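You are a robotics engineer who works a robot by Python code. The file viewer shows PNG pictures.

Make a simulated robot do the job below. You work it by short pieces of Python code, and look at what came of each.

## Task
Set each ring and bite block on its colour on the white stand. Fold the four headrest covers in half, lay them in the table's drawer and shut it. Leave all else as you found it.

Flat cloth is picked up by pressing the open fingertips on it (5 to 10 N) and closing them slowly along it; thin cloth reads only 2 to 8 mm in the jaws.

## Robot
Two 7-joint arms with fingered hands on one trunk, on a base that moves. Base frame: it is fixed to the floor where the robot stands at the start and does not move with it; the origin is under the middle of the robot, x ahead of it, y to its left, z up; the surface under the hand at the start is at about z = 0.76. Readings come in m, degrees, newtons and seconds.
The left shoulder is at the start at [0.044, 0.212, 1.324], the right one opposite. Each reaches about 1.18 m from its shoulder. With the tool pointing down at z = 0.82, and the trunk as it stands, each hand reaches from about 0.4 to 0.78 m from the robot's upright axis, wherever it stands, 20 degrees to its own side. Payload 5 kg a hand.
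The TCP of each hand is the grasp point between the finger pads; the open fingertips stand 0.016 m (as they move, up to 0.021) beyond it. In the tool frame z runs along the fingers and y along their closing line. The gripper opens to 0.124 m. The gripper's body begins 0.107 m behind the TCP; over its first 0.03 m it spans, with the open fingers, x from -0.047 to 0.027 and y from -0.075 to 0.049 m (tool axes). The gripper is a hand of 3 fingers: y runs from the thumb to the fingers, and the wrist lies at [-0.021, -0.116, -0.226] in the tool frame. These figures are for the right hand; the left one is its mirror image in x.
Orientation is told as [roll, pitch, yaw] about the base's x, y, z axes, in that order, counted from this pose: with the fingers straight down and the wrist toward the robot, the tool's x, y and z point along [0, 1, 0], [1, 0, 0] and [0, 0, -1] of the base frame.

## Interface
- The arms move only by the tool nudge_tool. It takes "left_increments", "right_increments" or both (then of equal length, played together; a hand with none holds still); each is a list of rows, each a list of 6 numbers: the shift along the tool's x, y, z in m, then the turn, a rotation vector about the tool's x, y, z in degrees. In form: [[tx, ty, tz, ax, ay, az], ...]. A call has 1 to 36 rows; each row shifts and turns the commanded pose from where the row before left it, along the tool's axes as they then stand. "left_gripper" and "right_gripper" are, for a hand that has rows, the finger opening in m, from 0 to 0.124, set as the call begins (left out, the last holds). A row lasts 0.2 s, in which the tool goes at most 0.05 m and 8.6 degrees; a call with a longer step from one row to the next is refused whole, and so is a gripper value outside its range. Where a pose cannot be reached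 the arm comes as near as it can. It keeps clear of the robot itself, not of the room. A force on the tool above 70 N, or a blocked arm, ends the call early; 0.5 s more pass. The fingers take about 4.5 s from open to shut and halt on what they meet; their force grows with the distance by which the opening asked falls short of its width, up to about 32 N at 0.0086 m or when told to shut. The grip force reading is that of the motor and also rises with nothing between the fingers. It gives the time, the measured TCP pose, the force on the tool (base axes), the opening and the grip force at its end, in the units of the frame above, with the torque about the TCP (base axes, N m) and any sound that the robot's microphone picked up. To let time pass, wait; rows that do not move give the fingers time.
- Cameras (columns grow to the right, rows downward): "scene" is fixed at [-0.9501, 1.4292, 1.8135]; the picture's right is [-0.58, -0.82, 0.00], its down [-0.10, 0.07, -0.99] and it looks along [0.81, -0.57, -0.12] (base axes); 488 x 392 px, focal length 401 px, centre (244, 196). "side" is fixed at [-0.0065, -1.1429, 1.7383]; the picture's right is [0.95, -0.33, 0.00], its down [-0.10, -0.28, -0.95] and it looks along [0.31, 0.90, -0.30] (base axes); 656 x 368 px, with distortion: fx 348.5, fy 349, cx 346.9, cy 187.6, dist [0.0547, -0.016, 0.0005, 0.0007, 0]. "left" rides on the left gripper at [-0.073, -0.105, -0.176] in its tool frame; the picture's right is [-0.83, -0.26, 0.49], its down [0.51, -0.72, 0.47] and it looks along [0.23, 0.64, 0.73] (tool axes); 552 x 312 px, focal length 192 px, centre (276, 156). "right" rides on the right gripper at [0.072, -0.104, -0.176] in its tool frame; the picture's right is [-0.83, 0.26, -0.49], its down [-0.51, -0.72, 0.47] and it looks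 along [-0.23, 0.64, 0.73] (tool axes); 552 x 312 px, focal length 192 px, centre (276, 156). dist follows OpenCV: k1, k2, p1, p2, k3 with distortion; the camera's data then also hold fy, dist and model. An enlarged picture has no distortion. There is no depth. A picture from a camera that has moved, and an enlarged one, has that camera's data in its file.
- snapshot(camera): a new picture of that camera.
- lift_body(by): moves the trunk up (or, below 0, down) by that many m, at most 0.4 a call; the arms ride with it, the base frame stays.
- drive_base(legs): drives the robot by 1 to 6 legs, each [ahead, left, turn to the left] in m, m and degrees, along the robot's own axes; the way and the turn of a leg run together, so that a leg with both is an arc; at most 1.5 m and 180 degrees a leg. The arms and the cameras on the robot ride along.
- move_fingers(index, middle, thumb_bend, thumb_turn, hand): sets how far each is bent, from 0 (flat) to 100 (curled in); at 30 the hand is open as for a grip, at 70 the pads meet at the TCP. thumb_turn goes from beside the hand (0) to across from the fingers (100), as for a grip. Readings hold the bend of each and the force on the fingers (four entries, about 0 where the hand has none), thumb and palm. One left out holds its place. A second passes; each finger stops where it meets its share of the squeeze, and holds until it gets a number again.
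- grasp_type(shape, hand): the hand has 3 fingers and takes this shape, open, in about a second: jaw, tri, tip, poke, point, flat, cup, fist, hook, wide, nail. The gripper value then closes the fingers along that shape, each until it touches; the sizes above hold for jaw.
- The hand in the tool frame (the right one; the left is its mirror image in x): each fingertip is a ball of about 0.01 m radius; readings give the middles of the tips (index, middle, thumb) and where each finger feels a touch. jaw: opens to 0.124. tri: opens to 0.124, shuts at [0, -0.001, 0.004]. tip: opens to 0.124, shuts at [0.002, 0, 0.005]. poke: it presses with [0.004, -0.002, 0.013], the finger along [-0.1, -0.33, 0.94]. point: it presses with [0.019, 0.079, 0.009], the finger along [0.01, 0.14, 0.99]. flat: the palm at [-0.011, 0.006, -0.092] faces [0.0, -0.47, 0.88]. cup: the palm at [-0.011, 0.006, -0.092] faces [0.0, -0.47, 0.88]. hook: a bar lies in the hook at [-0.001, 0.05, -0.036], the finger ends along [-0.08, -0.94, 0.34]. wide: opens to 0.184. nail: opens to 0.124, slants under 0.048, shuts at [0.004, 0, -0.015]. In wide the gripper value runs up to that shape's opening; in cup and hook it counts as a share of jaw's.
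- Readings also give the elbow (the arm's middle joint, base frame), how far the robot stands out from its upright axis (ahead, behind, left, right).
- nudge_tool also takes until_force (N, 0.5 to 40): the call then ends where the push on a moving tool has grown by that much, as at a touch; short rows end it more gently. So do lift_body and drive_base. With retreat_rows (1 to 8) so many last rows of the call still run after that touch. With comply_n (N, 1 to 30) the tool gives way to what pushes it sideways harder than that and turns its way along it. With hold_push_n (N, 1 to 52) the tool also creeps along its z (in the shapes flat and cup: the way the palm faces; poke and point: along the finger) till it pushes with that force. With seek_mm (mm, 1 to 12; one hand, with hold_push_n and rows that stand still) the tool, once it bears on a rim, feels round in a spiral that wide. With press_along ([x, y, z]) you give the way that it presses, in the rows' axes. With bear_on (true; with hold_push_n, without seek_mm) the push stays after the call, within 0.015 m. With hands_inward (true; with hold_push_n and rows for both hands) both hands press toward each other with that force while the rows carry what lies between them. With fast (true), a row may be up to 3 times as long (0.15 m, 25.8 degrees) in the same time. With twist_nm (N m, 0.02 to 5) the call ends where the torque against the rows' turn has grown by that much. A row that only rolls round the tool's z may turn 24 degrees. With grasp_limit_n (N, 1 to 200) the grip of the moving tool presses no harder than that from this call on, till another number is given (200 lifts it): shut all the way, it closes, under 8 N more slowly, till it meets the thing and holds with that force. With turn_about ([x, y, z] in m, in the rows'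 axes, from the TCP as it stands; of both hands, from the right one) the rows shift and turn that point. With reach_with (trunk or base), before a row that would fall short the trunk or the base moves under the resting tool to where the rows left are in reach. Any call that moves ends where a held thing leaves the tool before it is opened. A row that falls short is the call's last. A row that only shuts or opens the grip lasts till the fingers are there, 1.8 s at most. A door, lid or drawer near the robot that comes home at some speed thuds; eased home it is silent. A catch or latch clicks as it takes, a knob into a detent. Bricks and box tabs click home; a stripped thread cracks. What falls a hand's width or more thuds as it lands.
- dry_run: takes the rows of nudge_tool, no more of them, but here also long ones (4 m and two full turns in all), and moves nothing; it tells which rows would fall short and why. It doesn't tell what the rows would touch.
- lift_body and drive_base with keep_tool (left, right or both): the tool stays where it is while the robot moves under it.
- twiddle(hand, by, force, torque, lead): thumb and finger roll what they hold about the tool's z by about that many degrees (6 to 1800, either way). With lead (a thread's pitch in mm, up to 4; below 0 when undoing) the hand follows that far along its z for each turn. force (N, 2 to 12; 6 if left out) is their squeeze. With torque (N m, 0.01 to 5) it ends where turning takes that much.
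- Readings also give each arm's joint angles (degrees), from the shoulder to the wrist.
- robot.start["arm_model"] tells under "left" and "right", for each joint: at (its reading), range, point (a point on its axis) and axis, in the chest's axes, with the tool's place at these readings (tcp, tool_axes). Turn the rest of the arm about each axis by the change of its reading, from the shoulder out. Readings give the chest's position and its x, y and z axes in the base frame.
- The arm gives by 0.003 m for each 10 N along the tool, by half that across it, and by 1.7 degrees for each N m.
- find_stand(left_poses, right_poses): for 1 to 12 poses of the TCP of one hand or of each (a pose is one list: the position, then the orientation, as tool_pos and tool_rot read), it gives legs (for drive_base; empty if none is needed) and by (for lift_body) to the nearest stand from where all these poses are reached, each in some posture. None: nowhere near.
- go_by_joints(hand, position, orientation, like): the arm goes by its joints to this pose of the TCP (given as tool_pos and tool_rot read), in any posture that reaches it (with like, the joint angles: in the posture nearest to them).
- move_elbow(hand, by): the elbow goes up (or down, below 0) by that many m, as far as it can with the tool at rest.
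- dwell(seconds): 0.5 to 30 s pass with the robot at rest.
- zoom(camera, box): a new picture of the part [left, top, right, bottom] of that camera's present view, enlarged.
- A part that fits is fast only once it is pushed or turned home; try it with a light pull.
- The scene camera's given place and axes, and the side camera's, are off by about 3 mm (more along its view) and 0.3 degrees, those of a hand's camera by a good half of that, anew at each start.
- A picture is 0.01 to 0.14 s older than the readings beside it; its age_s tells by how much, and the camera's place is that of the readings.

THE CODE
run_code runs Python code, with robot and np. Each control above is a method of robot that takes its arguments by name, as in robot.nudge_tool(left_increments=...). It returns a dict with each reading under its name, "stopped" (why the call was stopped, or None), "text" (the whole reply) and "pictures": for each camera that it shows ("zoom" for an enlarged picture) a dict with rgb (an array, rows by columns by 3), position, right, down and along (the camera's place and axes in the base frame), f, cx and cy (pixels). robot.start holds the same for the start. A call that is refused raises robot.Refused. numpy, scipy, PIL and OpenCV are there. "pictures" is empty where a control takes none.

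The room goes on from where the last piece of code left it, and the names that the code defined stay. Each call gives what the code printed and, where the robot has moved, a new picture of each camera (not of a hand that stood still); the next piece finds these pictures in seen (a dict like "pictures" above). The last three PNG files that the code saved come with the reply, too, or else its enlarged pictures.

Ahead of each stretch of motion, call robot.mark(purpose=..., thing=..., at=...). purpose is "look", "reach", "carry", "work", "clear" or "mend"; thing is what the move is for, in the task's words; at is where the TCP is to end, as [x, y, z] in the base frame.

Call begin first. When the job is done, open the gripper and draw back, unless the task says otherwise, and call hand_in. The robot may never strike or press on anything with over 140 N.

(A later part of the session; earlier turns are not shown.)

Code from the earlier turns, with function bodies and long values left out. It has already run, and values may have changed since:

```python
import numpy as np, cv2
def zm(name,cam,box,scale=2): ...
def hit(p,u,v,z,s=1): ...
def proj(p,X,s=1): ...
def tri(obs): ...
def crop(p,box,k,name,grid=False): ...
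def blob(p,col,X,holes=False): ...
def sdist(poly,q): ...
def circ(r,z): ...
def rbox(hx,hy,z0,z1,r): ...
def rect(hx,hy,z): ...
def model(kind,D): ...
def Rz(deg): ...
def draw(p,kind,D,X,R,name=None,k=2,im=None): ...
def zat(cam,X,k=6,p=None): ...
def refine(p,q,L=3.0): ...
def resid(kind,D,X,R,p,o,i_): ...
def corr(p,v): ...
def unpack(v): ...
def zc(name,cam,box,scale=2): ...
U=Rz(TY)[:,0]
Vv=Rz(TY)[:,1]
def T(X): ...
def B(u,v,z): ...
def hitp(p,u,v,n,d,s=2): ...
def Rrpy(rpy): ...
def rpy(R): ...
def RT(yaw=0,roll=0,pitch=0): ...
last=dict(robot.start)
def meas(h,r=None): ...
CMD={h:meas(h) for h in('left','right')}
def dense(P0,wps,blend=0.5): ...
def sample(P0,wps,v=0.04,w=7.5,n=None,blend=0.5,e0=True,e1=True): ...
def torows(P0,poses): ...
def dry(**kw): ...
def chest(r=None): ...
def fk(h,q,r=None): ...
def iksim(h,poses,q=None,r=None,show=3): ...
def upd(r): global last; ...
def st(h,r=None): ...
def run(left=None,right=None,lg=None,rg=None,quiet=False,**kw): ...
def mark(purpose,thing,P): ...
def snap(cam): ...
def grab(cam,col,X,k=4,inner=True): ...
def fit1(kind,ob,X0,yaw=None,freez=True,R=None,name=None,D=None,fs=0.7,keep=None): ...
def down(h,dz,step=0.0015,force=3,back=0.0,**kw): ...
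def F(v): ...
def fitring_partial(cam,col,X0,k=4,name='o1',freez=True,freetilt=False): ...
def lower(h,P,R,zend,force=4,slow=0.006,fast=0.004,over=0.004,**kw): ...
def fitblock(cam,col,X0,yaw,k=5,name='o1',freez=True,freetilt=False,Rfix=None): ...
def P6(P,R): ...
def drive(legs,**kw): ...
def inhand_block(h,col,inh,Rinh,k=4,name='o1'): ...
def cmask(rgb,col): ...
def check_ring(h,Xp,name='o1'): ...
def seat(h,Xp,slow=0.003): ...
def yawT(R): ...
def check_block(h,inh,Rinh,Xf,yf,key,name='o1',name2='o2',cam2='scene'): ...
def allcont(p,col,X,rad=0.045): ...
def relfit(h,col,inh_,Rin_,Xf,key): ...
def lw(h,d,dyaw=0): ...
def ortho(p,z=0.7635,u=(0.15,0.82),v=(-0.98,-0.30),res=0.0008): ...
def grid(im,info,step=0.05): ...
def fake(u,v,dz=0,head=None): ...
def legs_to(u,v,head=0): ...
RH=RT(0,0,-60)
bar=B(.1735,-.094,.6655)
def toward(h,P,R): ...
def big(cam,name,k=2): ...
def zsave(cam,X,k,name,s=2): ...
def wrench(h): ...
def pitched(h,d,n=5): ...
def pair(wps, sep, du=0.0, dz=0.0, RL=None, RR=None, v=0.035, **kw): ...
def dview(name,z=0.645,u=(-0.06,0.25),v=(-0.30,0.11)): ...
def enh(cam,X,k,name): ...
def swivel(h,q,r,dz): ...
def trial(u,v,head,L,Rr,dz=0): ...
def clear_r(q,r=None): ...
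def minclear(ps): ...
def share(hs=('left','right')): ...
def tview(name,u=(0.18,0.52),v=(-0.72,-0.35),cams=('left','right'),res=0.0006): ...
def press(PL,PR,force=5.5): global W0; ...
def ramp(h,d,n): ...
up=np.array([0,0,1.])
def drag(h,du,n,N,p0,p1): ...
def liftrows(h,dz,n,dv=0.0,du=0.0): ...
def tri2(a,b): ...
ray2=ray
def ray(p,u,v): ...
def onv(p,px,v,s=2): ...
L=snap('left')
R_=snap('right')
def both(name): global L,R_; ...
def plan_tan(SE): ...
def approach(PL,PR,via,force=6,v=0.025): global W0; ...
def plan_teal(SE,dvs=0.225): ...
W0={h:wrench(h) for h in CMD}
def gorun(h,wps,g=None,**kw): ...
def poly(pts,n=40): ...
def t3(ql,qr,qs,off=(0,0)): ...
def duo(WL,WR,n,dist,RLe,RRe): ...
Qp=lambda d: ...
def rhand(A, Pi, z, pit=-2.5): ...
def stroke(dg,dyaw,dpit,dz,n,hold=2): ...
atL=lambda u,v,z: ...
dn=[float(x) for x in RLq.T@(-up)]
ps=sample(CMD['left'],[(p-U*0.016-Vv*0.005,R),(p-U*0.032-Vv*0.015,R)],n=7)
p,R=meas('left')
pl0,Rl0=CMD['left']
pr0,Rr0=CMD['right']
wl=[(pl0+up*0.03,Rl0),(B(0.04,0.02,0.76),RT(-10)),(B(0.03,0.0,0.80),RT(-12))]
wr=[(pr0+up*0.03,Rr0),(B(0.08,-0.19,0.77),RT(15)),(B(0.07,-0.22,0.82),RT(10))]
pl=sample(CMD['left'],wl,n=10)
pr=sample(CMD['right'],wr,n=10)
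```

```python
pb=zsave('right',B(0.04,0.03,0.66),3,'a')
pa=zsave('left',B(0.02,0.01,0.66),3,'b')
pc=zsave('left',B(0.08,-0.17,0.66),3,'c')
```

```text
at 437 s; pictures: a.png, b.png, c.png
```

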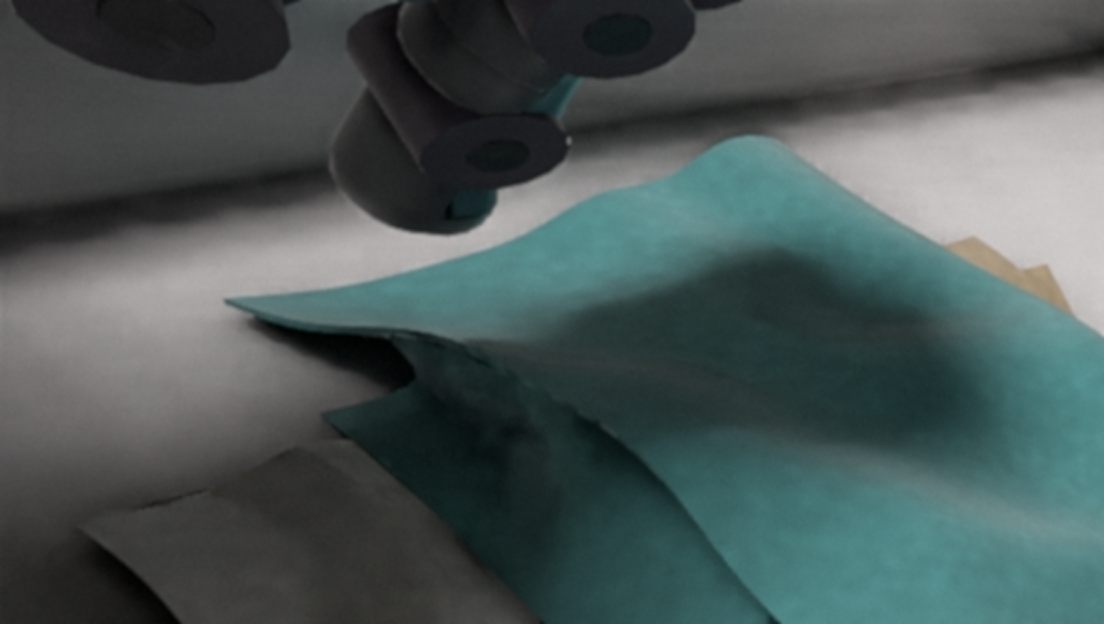

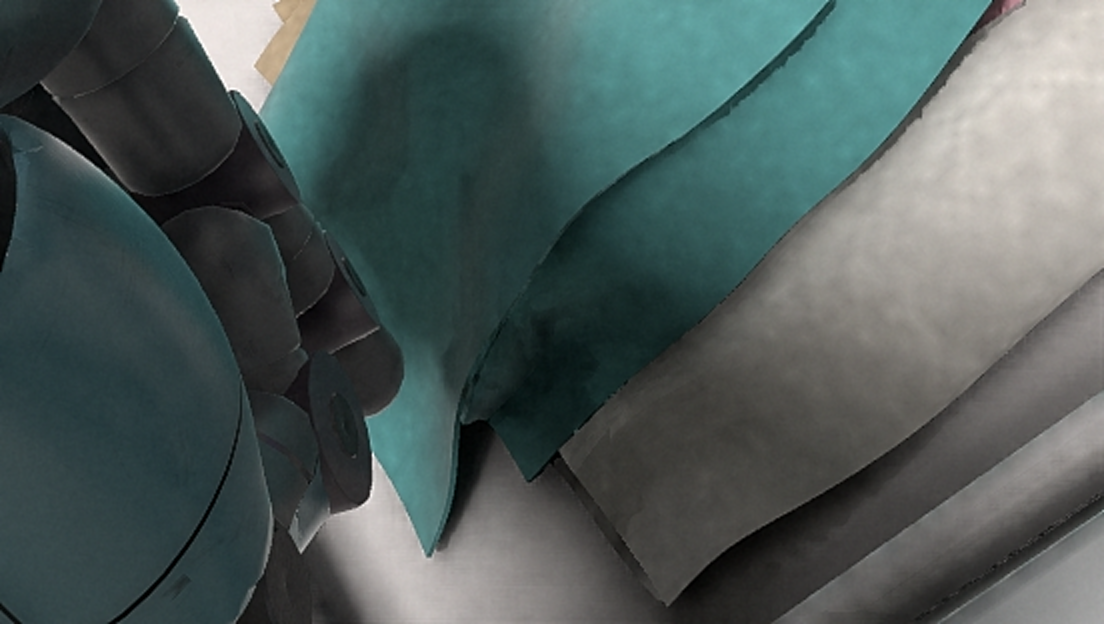

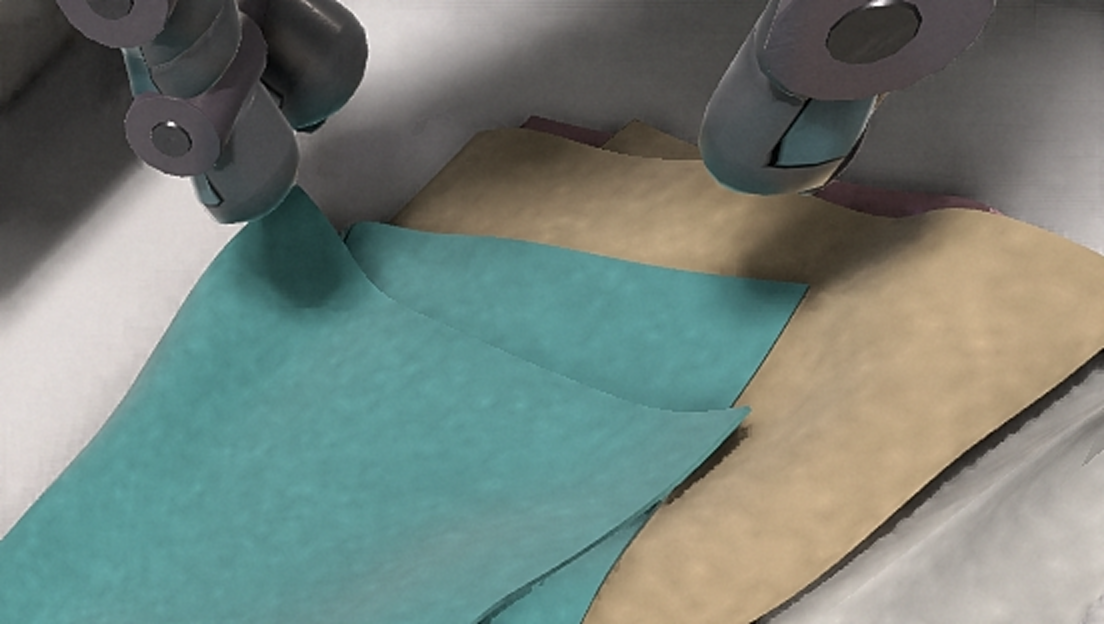

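```python
for z in(0.650,0.660):
    a=T(hit(pa,430,556,z,2)); b=T(hit(pa,529,482,z,2)); print('left L',a.round(3),b.round(3),np.linalg.norm(a-b).round(3))
    a=T(hit(pb,226,301,z,2)); b=T(hit(pb,323,414,z,2)); print('left R',a.round(3),b.round(3),np.linalg.norm(a-b).round(3))
print(tri2(ray2(pa,(430,556)),ray2(pb,(226,301))),tri2(ray2(pa,(529,482)),ray2(pb,(323,414))))
a=T(hit(pc,750,410,0.668,2)); b=T(hit(pc,808,285,0.662,2)); print('right',a.round(3),b.round(3),np.linalg.norm(a-b).round(3))
try: print(RH, bar)
except Exception as e: print(e)
```

```text
left L [0.    0.063 0.65 ] [-0.     0.036  0.65 ] 0.027
left R [0.003 0.057 0.65 ] [0.003 0.029 0.65 ] 0.027
left L [-0.003  0.059  0.66 ] [-0.003  0.033  0.66 ] 0.026
left R [0.001 0.048 0.66 ] [0.001 0.022 0.66 ] 0.026
(array([0.006, 0.07 , 0.634]), np.float64(0.0011)) (array([0.005, 0.042, 0.633]), np.float64(0.0015))
right [ 0.032 -0.163  0.668] [ 0.046 -0.191  0.662] 0.031
[[-0.0906  0.4979  0.8625]
 [ 0.9959  0.0453  0.0785]
 [-0.      0.866  -0.5   ]] [ 0.1813 -0.0779  0.6655]
at 437 s; pictures: none, as the robot has not moved
```

```python
# bar's right corner in the present left picture, on the known bar height
for q in [(852,607),(1100,462)]:
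    print(T(hit(L,q[0],q[1],0.666,2)).round(3))
for pit in(-60,-50,-40):
    Rh=RT(0,0,pit)
    wps=[(B(0.02,0.02,0.77),RT(-8,0,-5)),(B(-0.08,-0.04,0.80),RT(0,0,pit/2)),(B(-0.15,-0.08,0.74),Rh),(B(-0.145,-0.085,0.668),Rh),(B(0.15,-0.085,0.668),Rh)]
    ps=sample(CMD['left'],wps,v=0.04); print(pit,len(ps),dry(left=ps)['text'][:700])
    q=np.array(last['left_joint angles'],float); Q=[]
    for x in ps: q=iksim('left',[x],q=q,show=0); Q.append(q.copy())
    Q=np.array(Q); print(Q.min(0).round(),Q.max(0).round())
```

```text
[-0.111 -0.009  0.666]
[-0.111 -0.104  0.666]
-60 20 every row is in reach
left fingertips at the last pose, as now bent (base frame): [[0.16, -0.076, 0.666], [0.104, -0.063, 0.693], [0.112, -0.083, 0.689]]
[   5.   37.  -67.   82. -100.  -78.   55.] [ 45.  72. -59. 132.  23. -46. 134.]
-50 19 every row is in reach
left fingertips at the last pose, as now bent (base frame): [[0.161, -0.076, 0.666], [0.11, -0.063, 0.702], [0.117, -0.083, 0.697]]
[  6.  40. -67.  89. -89. -72.  55.] [ 45.  72. -60. 133.  23. -46. 124.]
-40 18 every row is in reach
left fingertips at the last pose, as now bent (base frame): [[0.16, -0.076, 0.665], [0.116, -0.062, 0.709], [0.122, -0.082, 0.703]]
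[  8.  42. -67.  94. -75. -68.  55.] [ 45.  72. -60. 134.  23. -46. 116.]
at 437 s; pictures: scene, side
```

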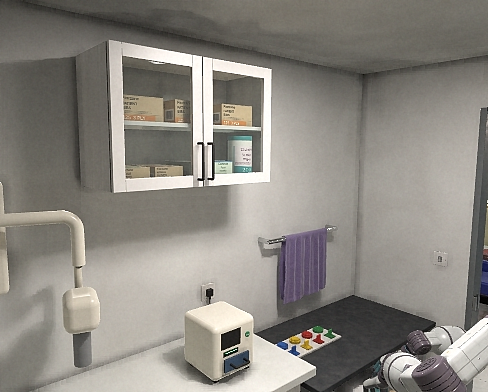

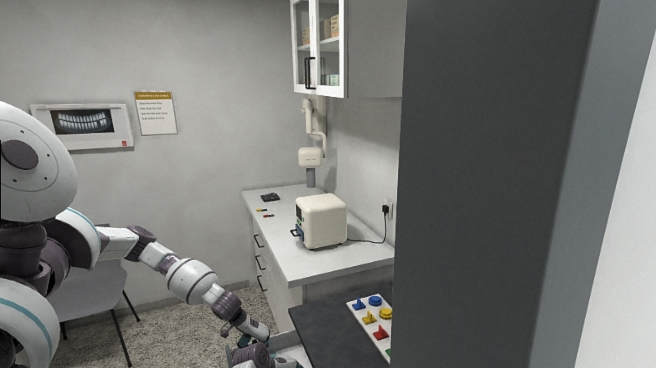

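```python
wl=[(B(0.025,0.03,0.765),RT(-8)),(B(-0.03,-0.01,0.80),RT(-3,0,-15))]
wr=[(B(0.075,-0.19,0.78),RT(18)),(B(0.03,-0.30,0.85),RT(15)),(B(-0.02,-0.38,0.88),RT(15))]
pr=sample(CMD['right'],wr,v=0.04); pl=sample(CMD['left'],wl,n=len(pr))
print(len(pr),dry(left=pl,right=pr)['text'][:40])
mark('reach','drawer handle',B(-0.105,-0.09,0.666))
run(left=pl,right=pr,rg=0.09)
r=robot.grasp_type(shape='jaw',hand='left'); upd(r); print(r['stopped'],r['left_width'])
both('b'); dview('a',z=0.66)
```

```text
10 every row is in reach
left fingertips at
left T [-0.0306 -0.0101  0.8002] rpy [  0.1 -14.8  -3. ] w 0.0 grip 0.1 F [0.1, 0.4, -0.5] ff [0.0, 0.1, 0.1, 0.1, 0.0, 0.0] elb [-0.42  0.36  1.16] q [28.8, 72.3, -59.1, 131.6, -13.0, -53.4, 86.2]
   err [-0.0006 -0.0001  0.0002]
right T [-0.0209 -0.3796  0.8805] rpy [-0.2 -0.1 15.3] w 0.0904 grip 0.0 F [-0.2, 0.0, -0.5] ff [0.0, 0.1, 0.0, 0.0, 0.1, 0.1] elb [-0.31 -0.82  1.  ] q [39.4, 44.3, -50.4, 136.2, 17.9, -83.8, 50.1]
   err [-0.0009  0.0004  0.0005]
t 439.8 stopped None ["left joints allow a turn about the tool's z of: [50.0, -140.0]", "right joints allow a turn about the tool's z of: [40.0, -250.0]"]
None 0.1144
at 442 s; pictures: scene, right, left, side, b.png, a.png
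```

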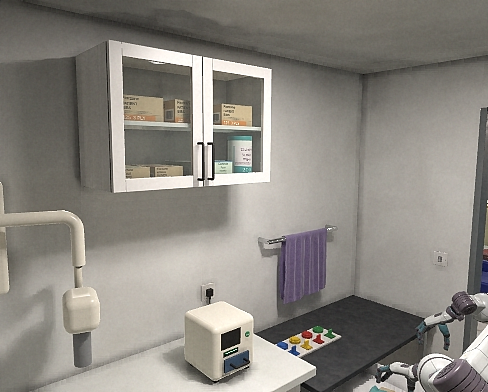

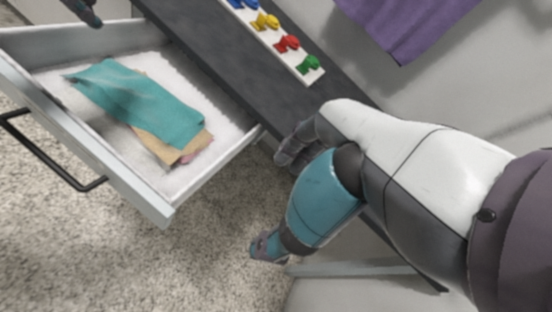

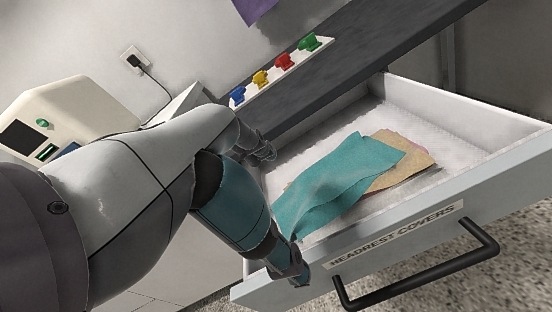

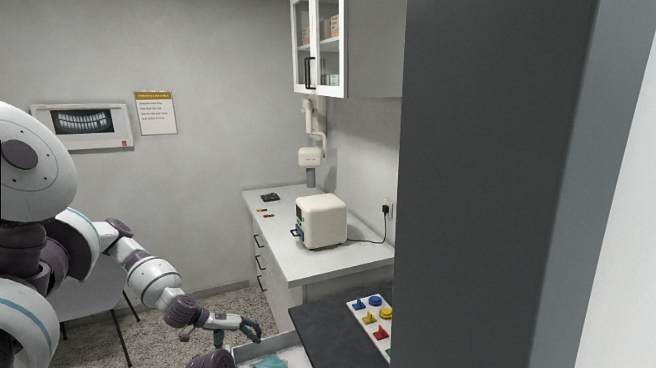

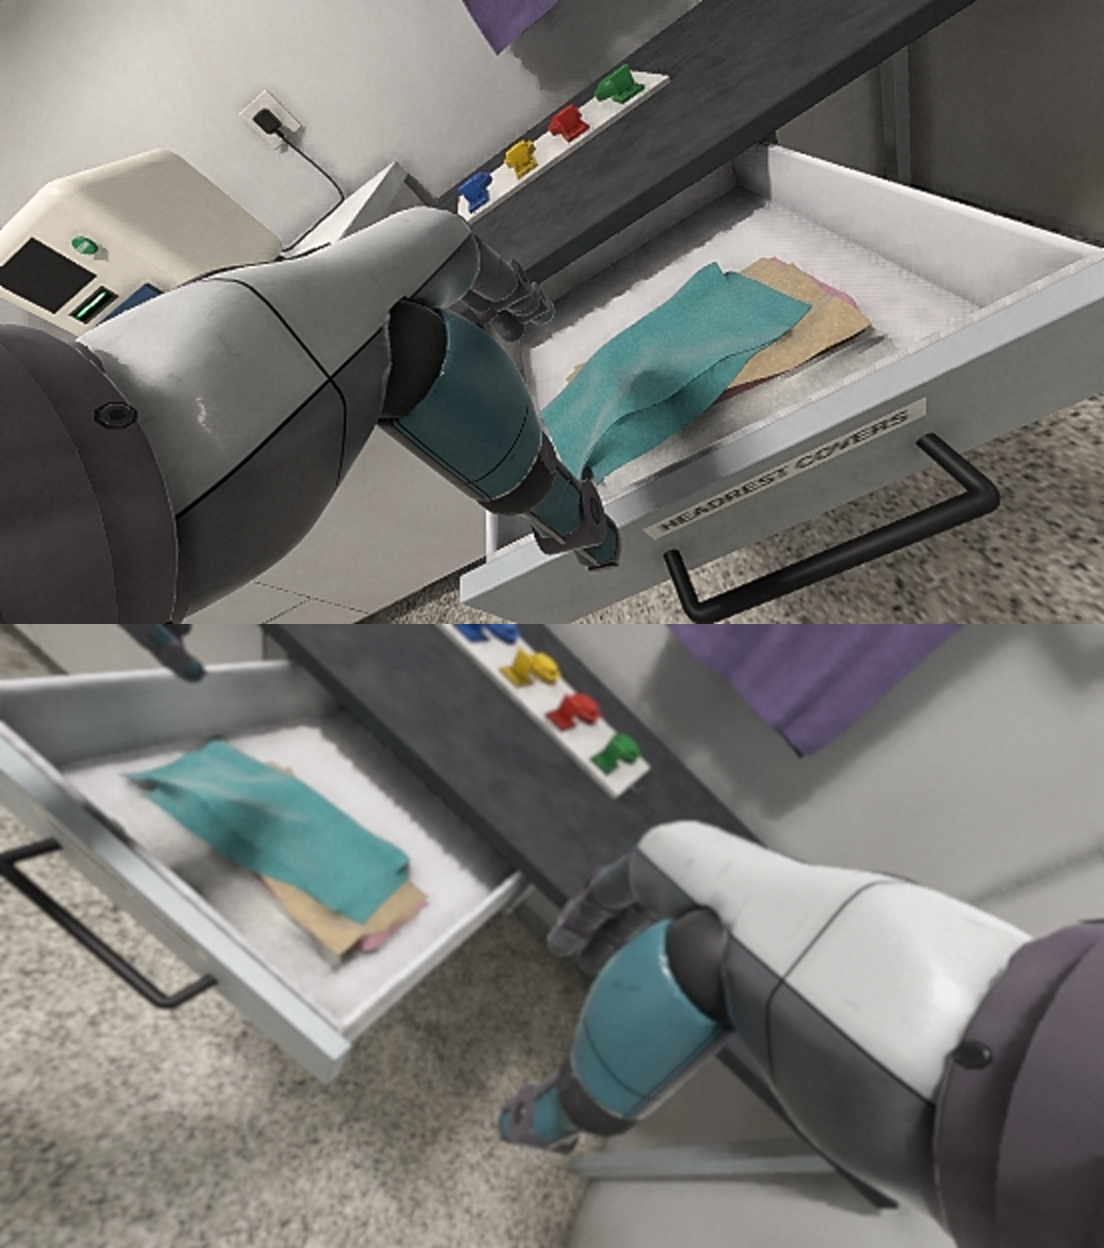

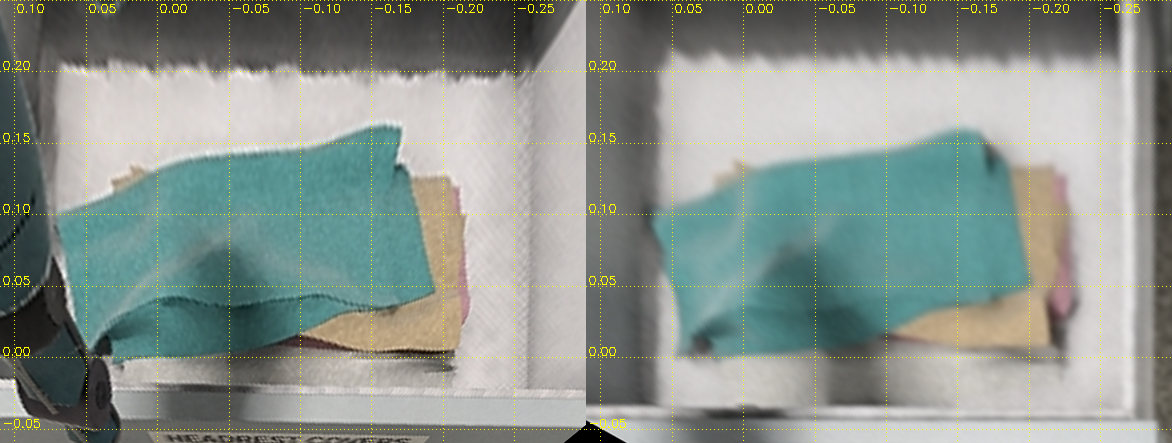

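```python
print(tri2(ray2(L,(986,495)),ray2(R_,(168,375))),tri2(ray2(L,(700,612)),ray2(R_,(3,238))))
print(T(hit(L,986,495,0.666,2)).round(3),T(hit(L,700,612,0.666,2)).round(3))
Rh=RT(0,0,-60); zt=Rh[:,2]
PB=B(-0.106,-0.090,0.666)
wps=[(B(-0.11,-0.05,0.79),RT(0,0,-35)),(PB-zt*0.075+up*0.015,RT(0,0,-58)),(PB-zt*0.045,Rh)]
ps=sample(CMD['left'],wps,n=16); print(dry(left=ps)['text'][:300])
```

```text
(array([-0.108, -0.167,  0.665]), np.float64(0.0042)) (array([-0.108, -0.01 ,  0.664]), np.float64(0.0001))
[-0.111 -0.167  0.666] [-0.108 -0.011  0.666]
every row is in reach
left fingertips at the last pose, as now bent (base frame): [[-0.098, -0.107, 0.744], [-0.098, -0.083, 0.748], [-0.17, -0.106, 0.625]]
at 444 s; pictures: scene, side
```

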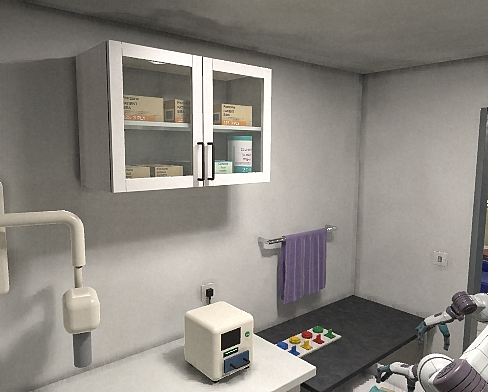

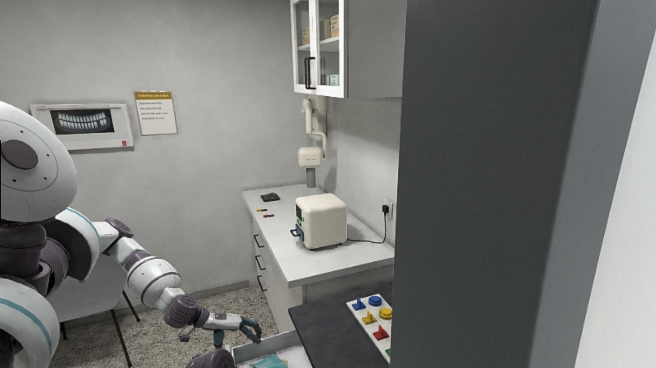

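```python
PB=B(-0.109,-0.090,0.6665)
wps=[(B(-0.11,-0.05,0.79),RT(0,0,-35)),(PB-zt*0.07+up*0.015,RT(0,0,-58)),(PB-zt*0.035,Rh)]
ps=sample(CMD['left'],wps,n=17)
mark('reach','drawer handle',PB)
run(left=ps,lg=0.03,grasp_limit_n=200)
both('b')
pz=zsave('right',B(-0.12,-0.09,0.67),3.5,'a')
print(proj(pz,B(-0.108,-0.09,0.665),2),proj(pz,meas('left')[0],2))
```

```text
left T [-0.1392 -0.0905  0.6842] rpy [  0.2 -59.9  -0.4] w 0.03 grip 0.1 F [0.6, 1.8, -1.5] ff [0.0, 0.0, 0.0, 0.0, 0.0, 0.0] elb [-0.51  0.25  0.98] q [9.5, 48.0, -69.6, 102.3, -98.4, -78.7, 128.3]
   err [ 0.0001 -0.0005  0.0002]
t 448.4 stopped None ["left joints allow a turn about the tool's z of: [100.0, -120.0]"]
[300.6009 290.8631] [ 54.5048 334.9134]
at 448 s; pictures: scene, left, side, b.png, a.png
```

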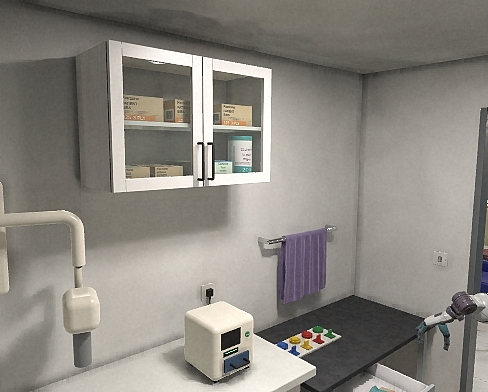

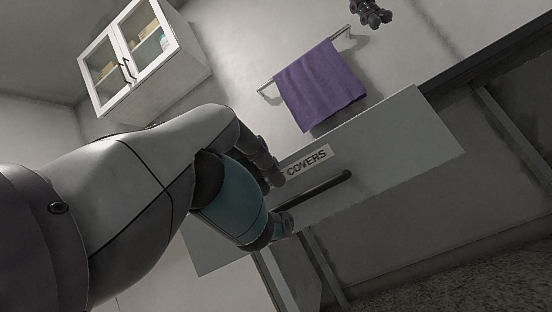

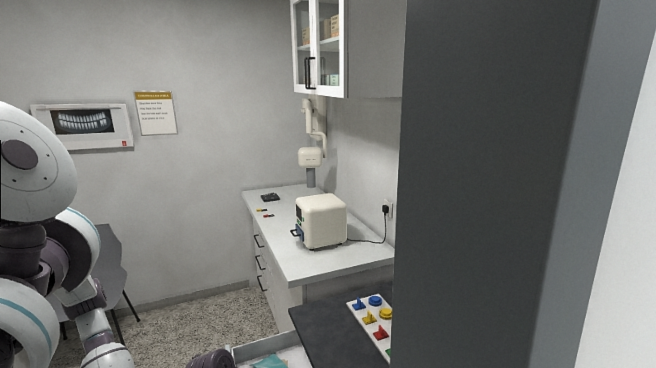

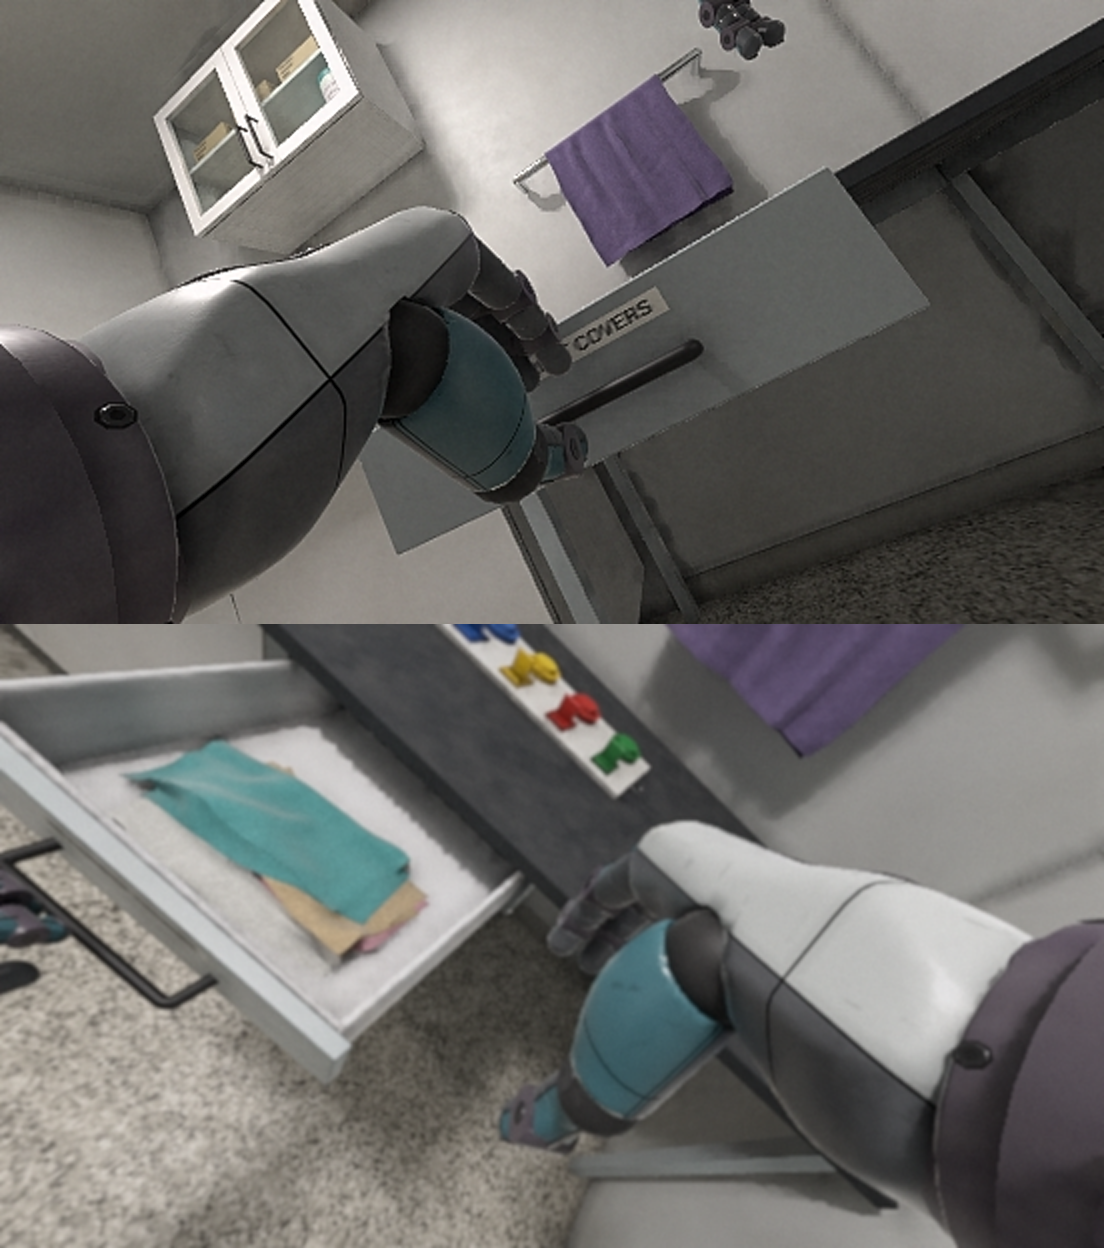

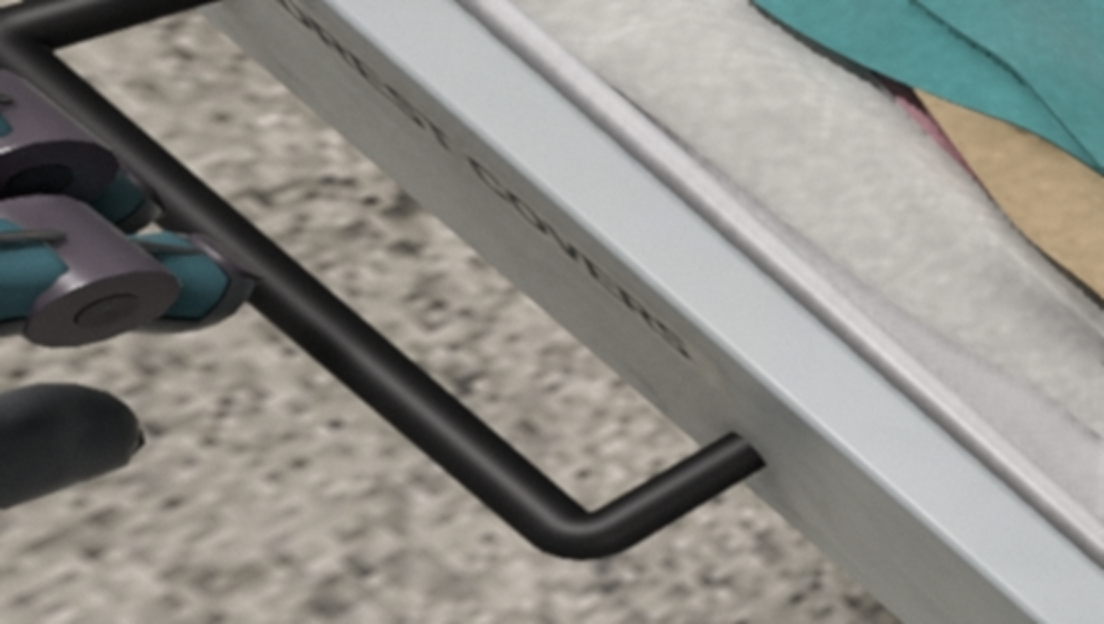

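```python
print(proj(L,B(-0.108,-0.167,0.665),2).round(),proj(L,B(-0.108,-0.09,0.665),2).round())
PB=B(-0.106,-0.090,0.6645)
run(left=sample(CMD['left'],[(PB,Rh)],n=5))
W0['left']=wrench('left')
run(left=[CMD['left']]*2,lg=0.0,grasp_limit_n=30)
print(last['left_fingertips'])
pz=zsave('right',B(-0.11,-0.09,0.67),3.5,'a')
```

```text
[693. 353.] [580. 413.]
left T [-0.1059 -0.0897  0.6646] rpy [  0.3 -59.8  -0.5] w 0.03 grip 0.1 F [0.3, 1.8, -1.3] ff [0.0, 0.0, 0.0, 0.0, 0.1, 0.1] elb [-0.49  0.24  0.97] q [11.9, 45.9, -68.6, 98.1, -97.5, -76.3, 130.2]
   err [0.0001 0.0003 0.0001]
t 449.7 stopped None ["left joints allow a turn about the tool's z of: [90.0, -130.0]"]
left T [-0.1018 -0.0883  0.6621] rpy [  0.2 -59.7  -0.2] w 0.0011 grip 30.0 F [9.6, 5.2, -2.2] ff [20.2, 5.2, 0.0, 0.0, 23.8, 0.0] elb [-0.49  0.24  0.97] q [12.2, 45.8, -68.5, 97.8, -97.2, -76.1, 130.4]
   err [ 0.0042  0.0017 -0.0024]
t 451.4 stopped None ["left joints allow a turn about the tool's z of: [90.0, -130.0]"]
[[-0.014, 0.0071, 0.0041], [0.0145, 0.0056, 0.0037], [-0.0013, -0.0051, 0.0012]]
at 451 s; pictures: scene, left, side, a.png
```

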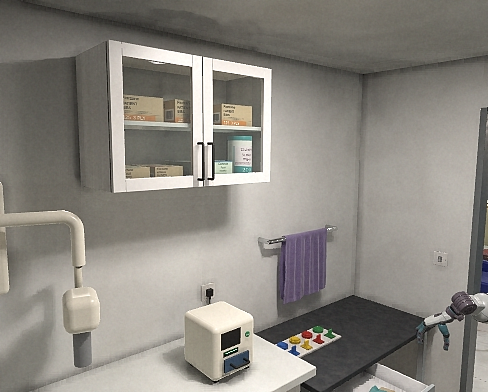

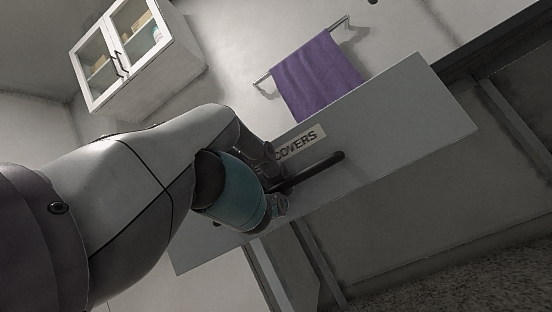

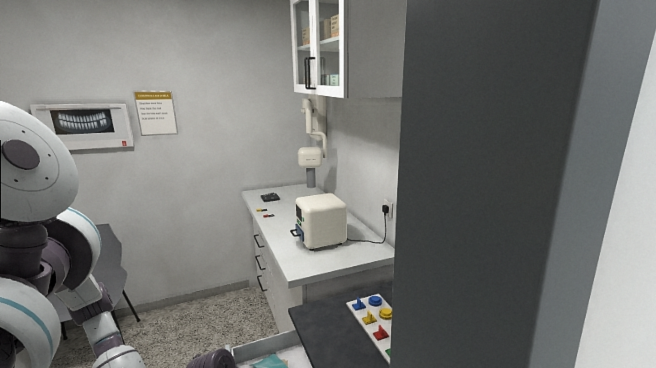

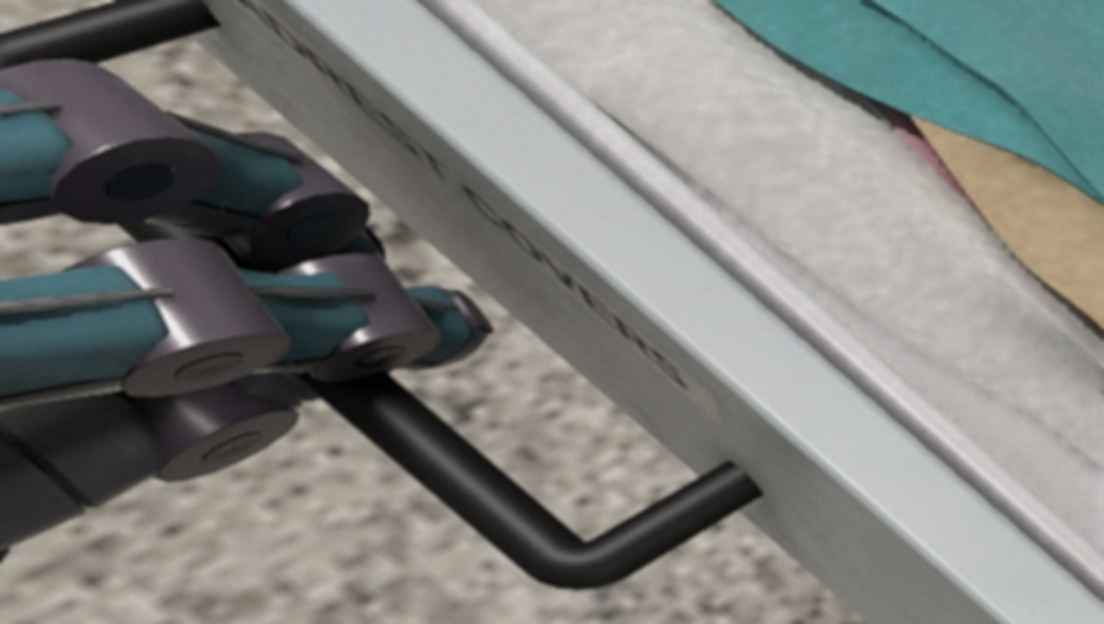

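```python
p,R=CMD['left']
ps=sample(CMD['left'],[(B(0.14,-0.0895,0.664),R)],v=0.018)
print(len(ps),dry(left=ps)['text'][:60])
mark('work','drawer',B(0.178,-0.09,0.664))
r=run(left=ps)
print(last['left_fingertips'])
both('b')
pz=zsave('right',B(0.15,-0.15,0.72),2.5,'a')
```

```text
16 every row is in reach
left fingertips at the last pose, as n
left T [ 0.1326 -0.0915  0.6608] rpy [  0.  -60.   -0.2] w 0.0 grip 29.9 F [-13.8, 1.1, -1.9] ff [0.0, 3.2, 0.0, 0.0, 2.8, 0.0] elb [-0.37  0.18  0.94] q [29.8, 37.3, -64.1, 82.4, -90.0, -60.5, 134.1]
   err [-0.0074 -0.002  -0.0032]
t 455.0 stopped None ["left joints allow a turn about the tool's z of: [90.0, -220.0]"]
[[-0.0061, 0.0022, 0.0033], [0.015, 0.0013, 0.0002], [0.0043, -0.0061, 0.0008]]
at 455 s; pictures: scene, left, side, b.png, a.png
```

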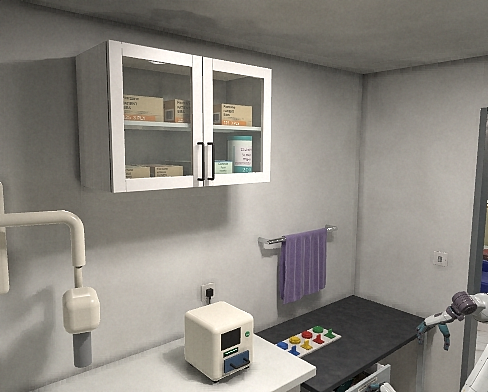

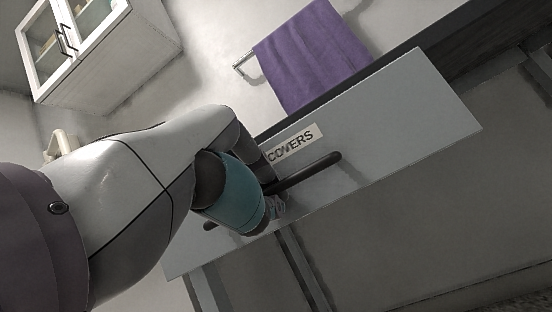

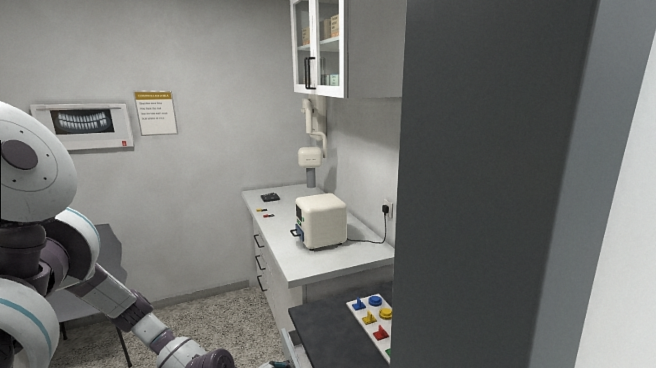

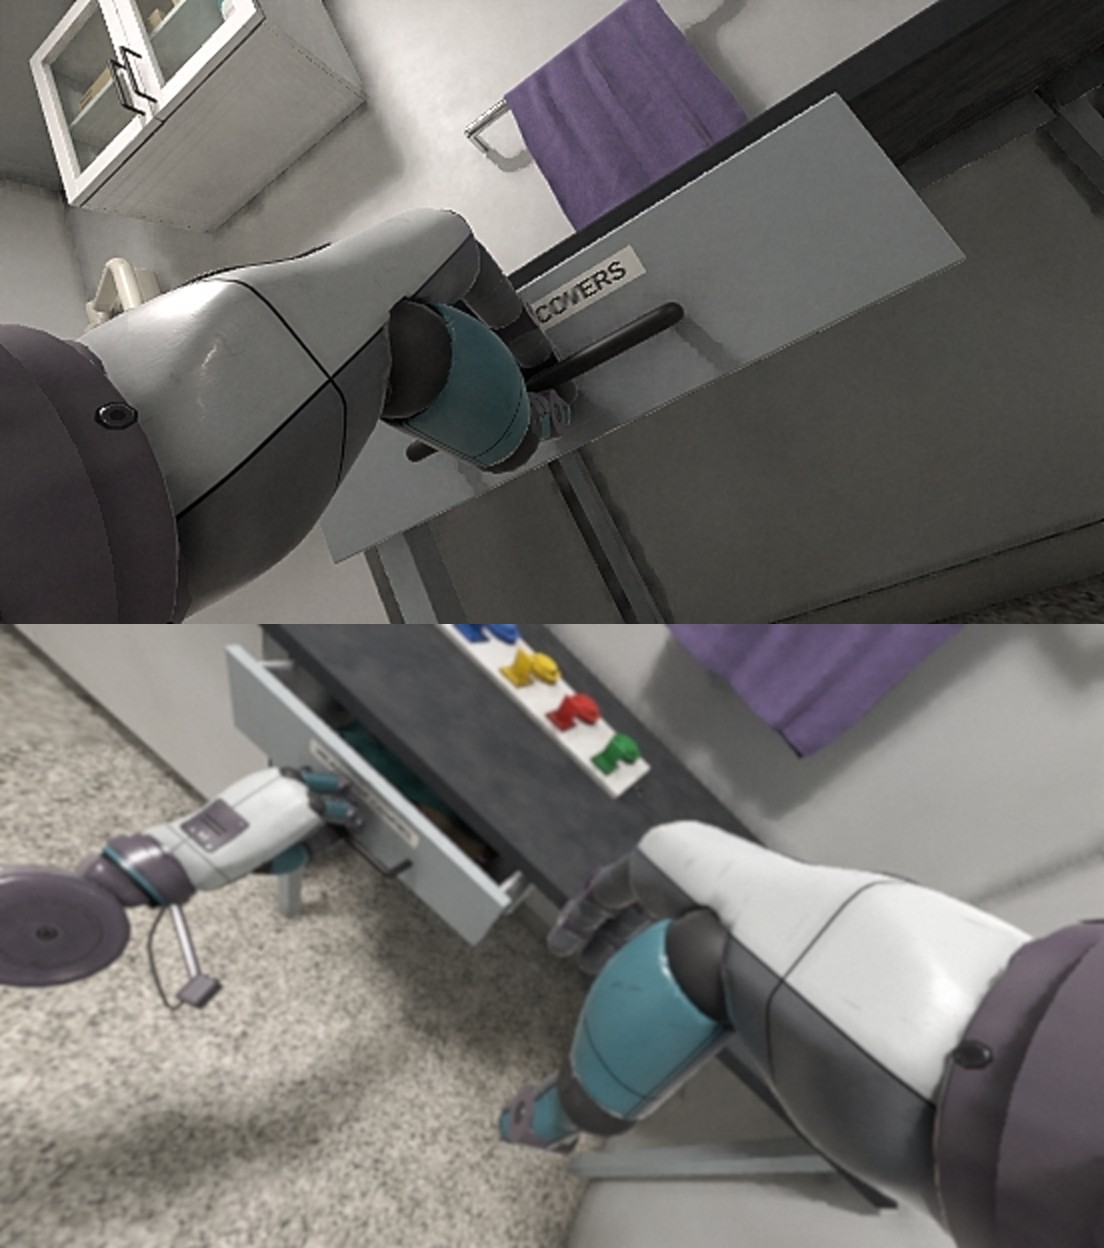

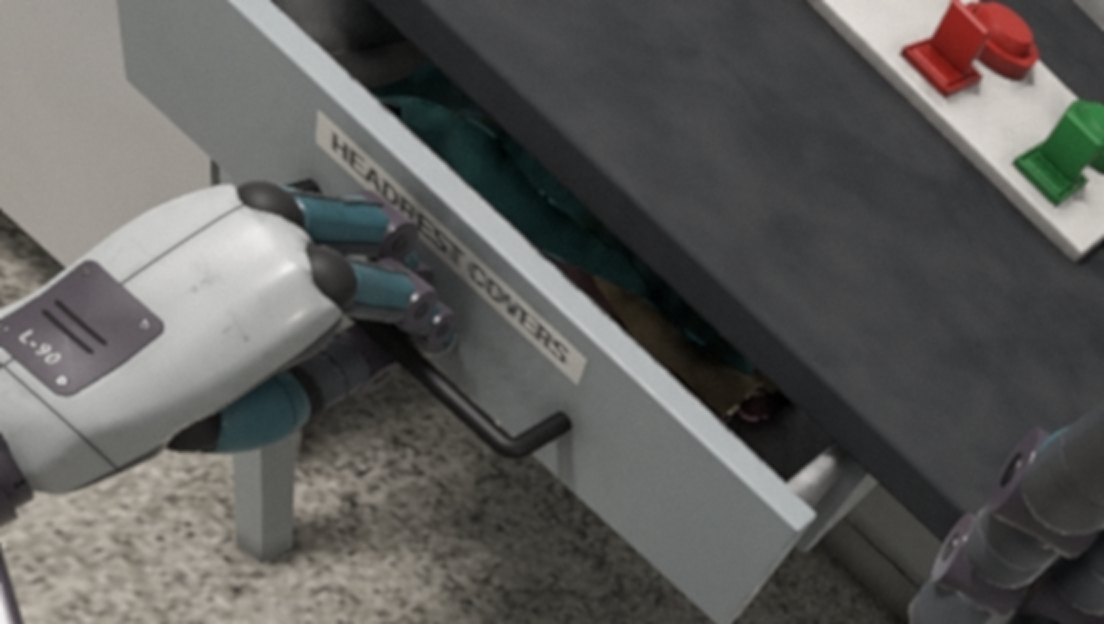

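```python
p,R=CMD['left']
ps=[(p+U*0.005*k,R) for k in range(1,15)]
r=run(left=ps,until_force=12)
print(last['left_fingertips'],last.get('left_mean force'))
both('b')
pz=zsave('right',B(0.19,-0.2,0.72),3,'a')
zsave('scene',B(0.2,-0.1,0.72),5,'c')
```

```text
left T [ 0.1892 -0.0919  0.659 ] rpy [  0.  -60.1  -0.1] w 0.0 grip 30.3 F [-5.0, 2.6, -1.7] ff [0.0, 1.5, 0.0, 0.1, 0.5, 0.1] elb [-0.34  0.16  0.93] q [33.9, 34.0, -63.2, 75.9, -90.3, -57.0, 136.4]
   err [-0.0133 -0.0004 -0.0018]
t 458.3 stopped stopped in row 14 (left hand): the force on the tool changed by as much as was asked; the commanded pose now lies on the row's line, as far along as the tool got ["left joints allow a turn about the tool's z of: [280.0, -220.0]", 'heard: thud', "stopped in row 14 (left hand): the force on the tool changed by as much as was asked; the commanded pose now lies on the row's line, as far along as the tool got"]
[[-0.0049, 0.004, 0.0031], [0.0149, 0.0028, 0.0025], [0.0043, -0.0061, 0.0008]] [2.41, 2.15, -1.07]
at 458 s; pictures: scene, left, side, b.png, a.png, c.png
```

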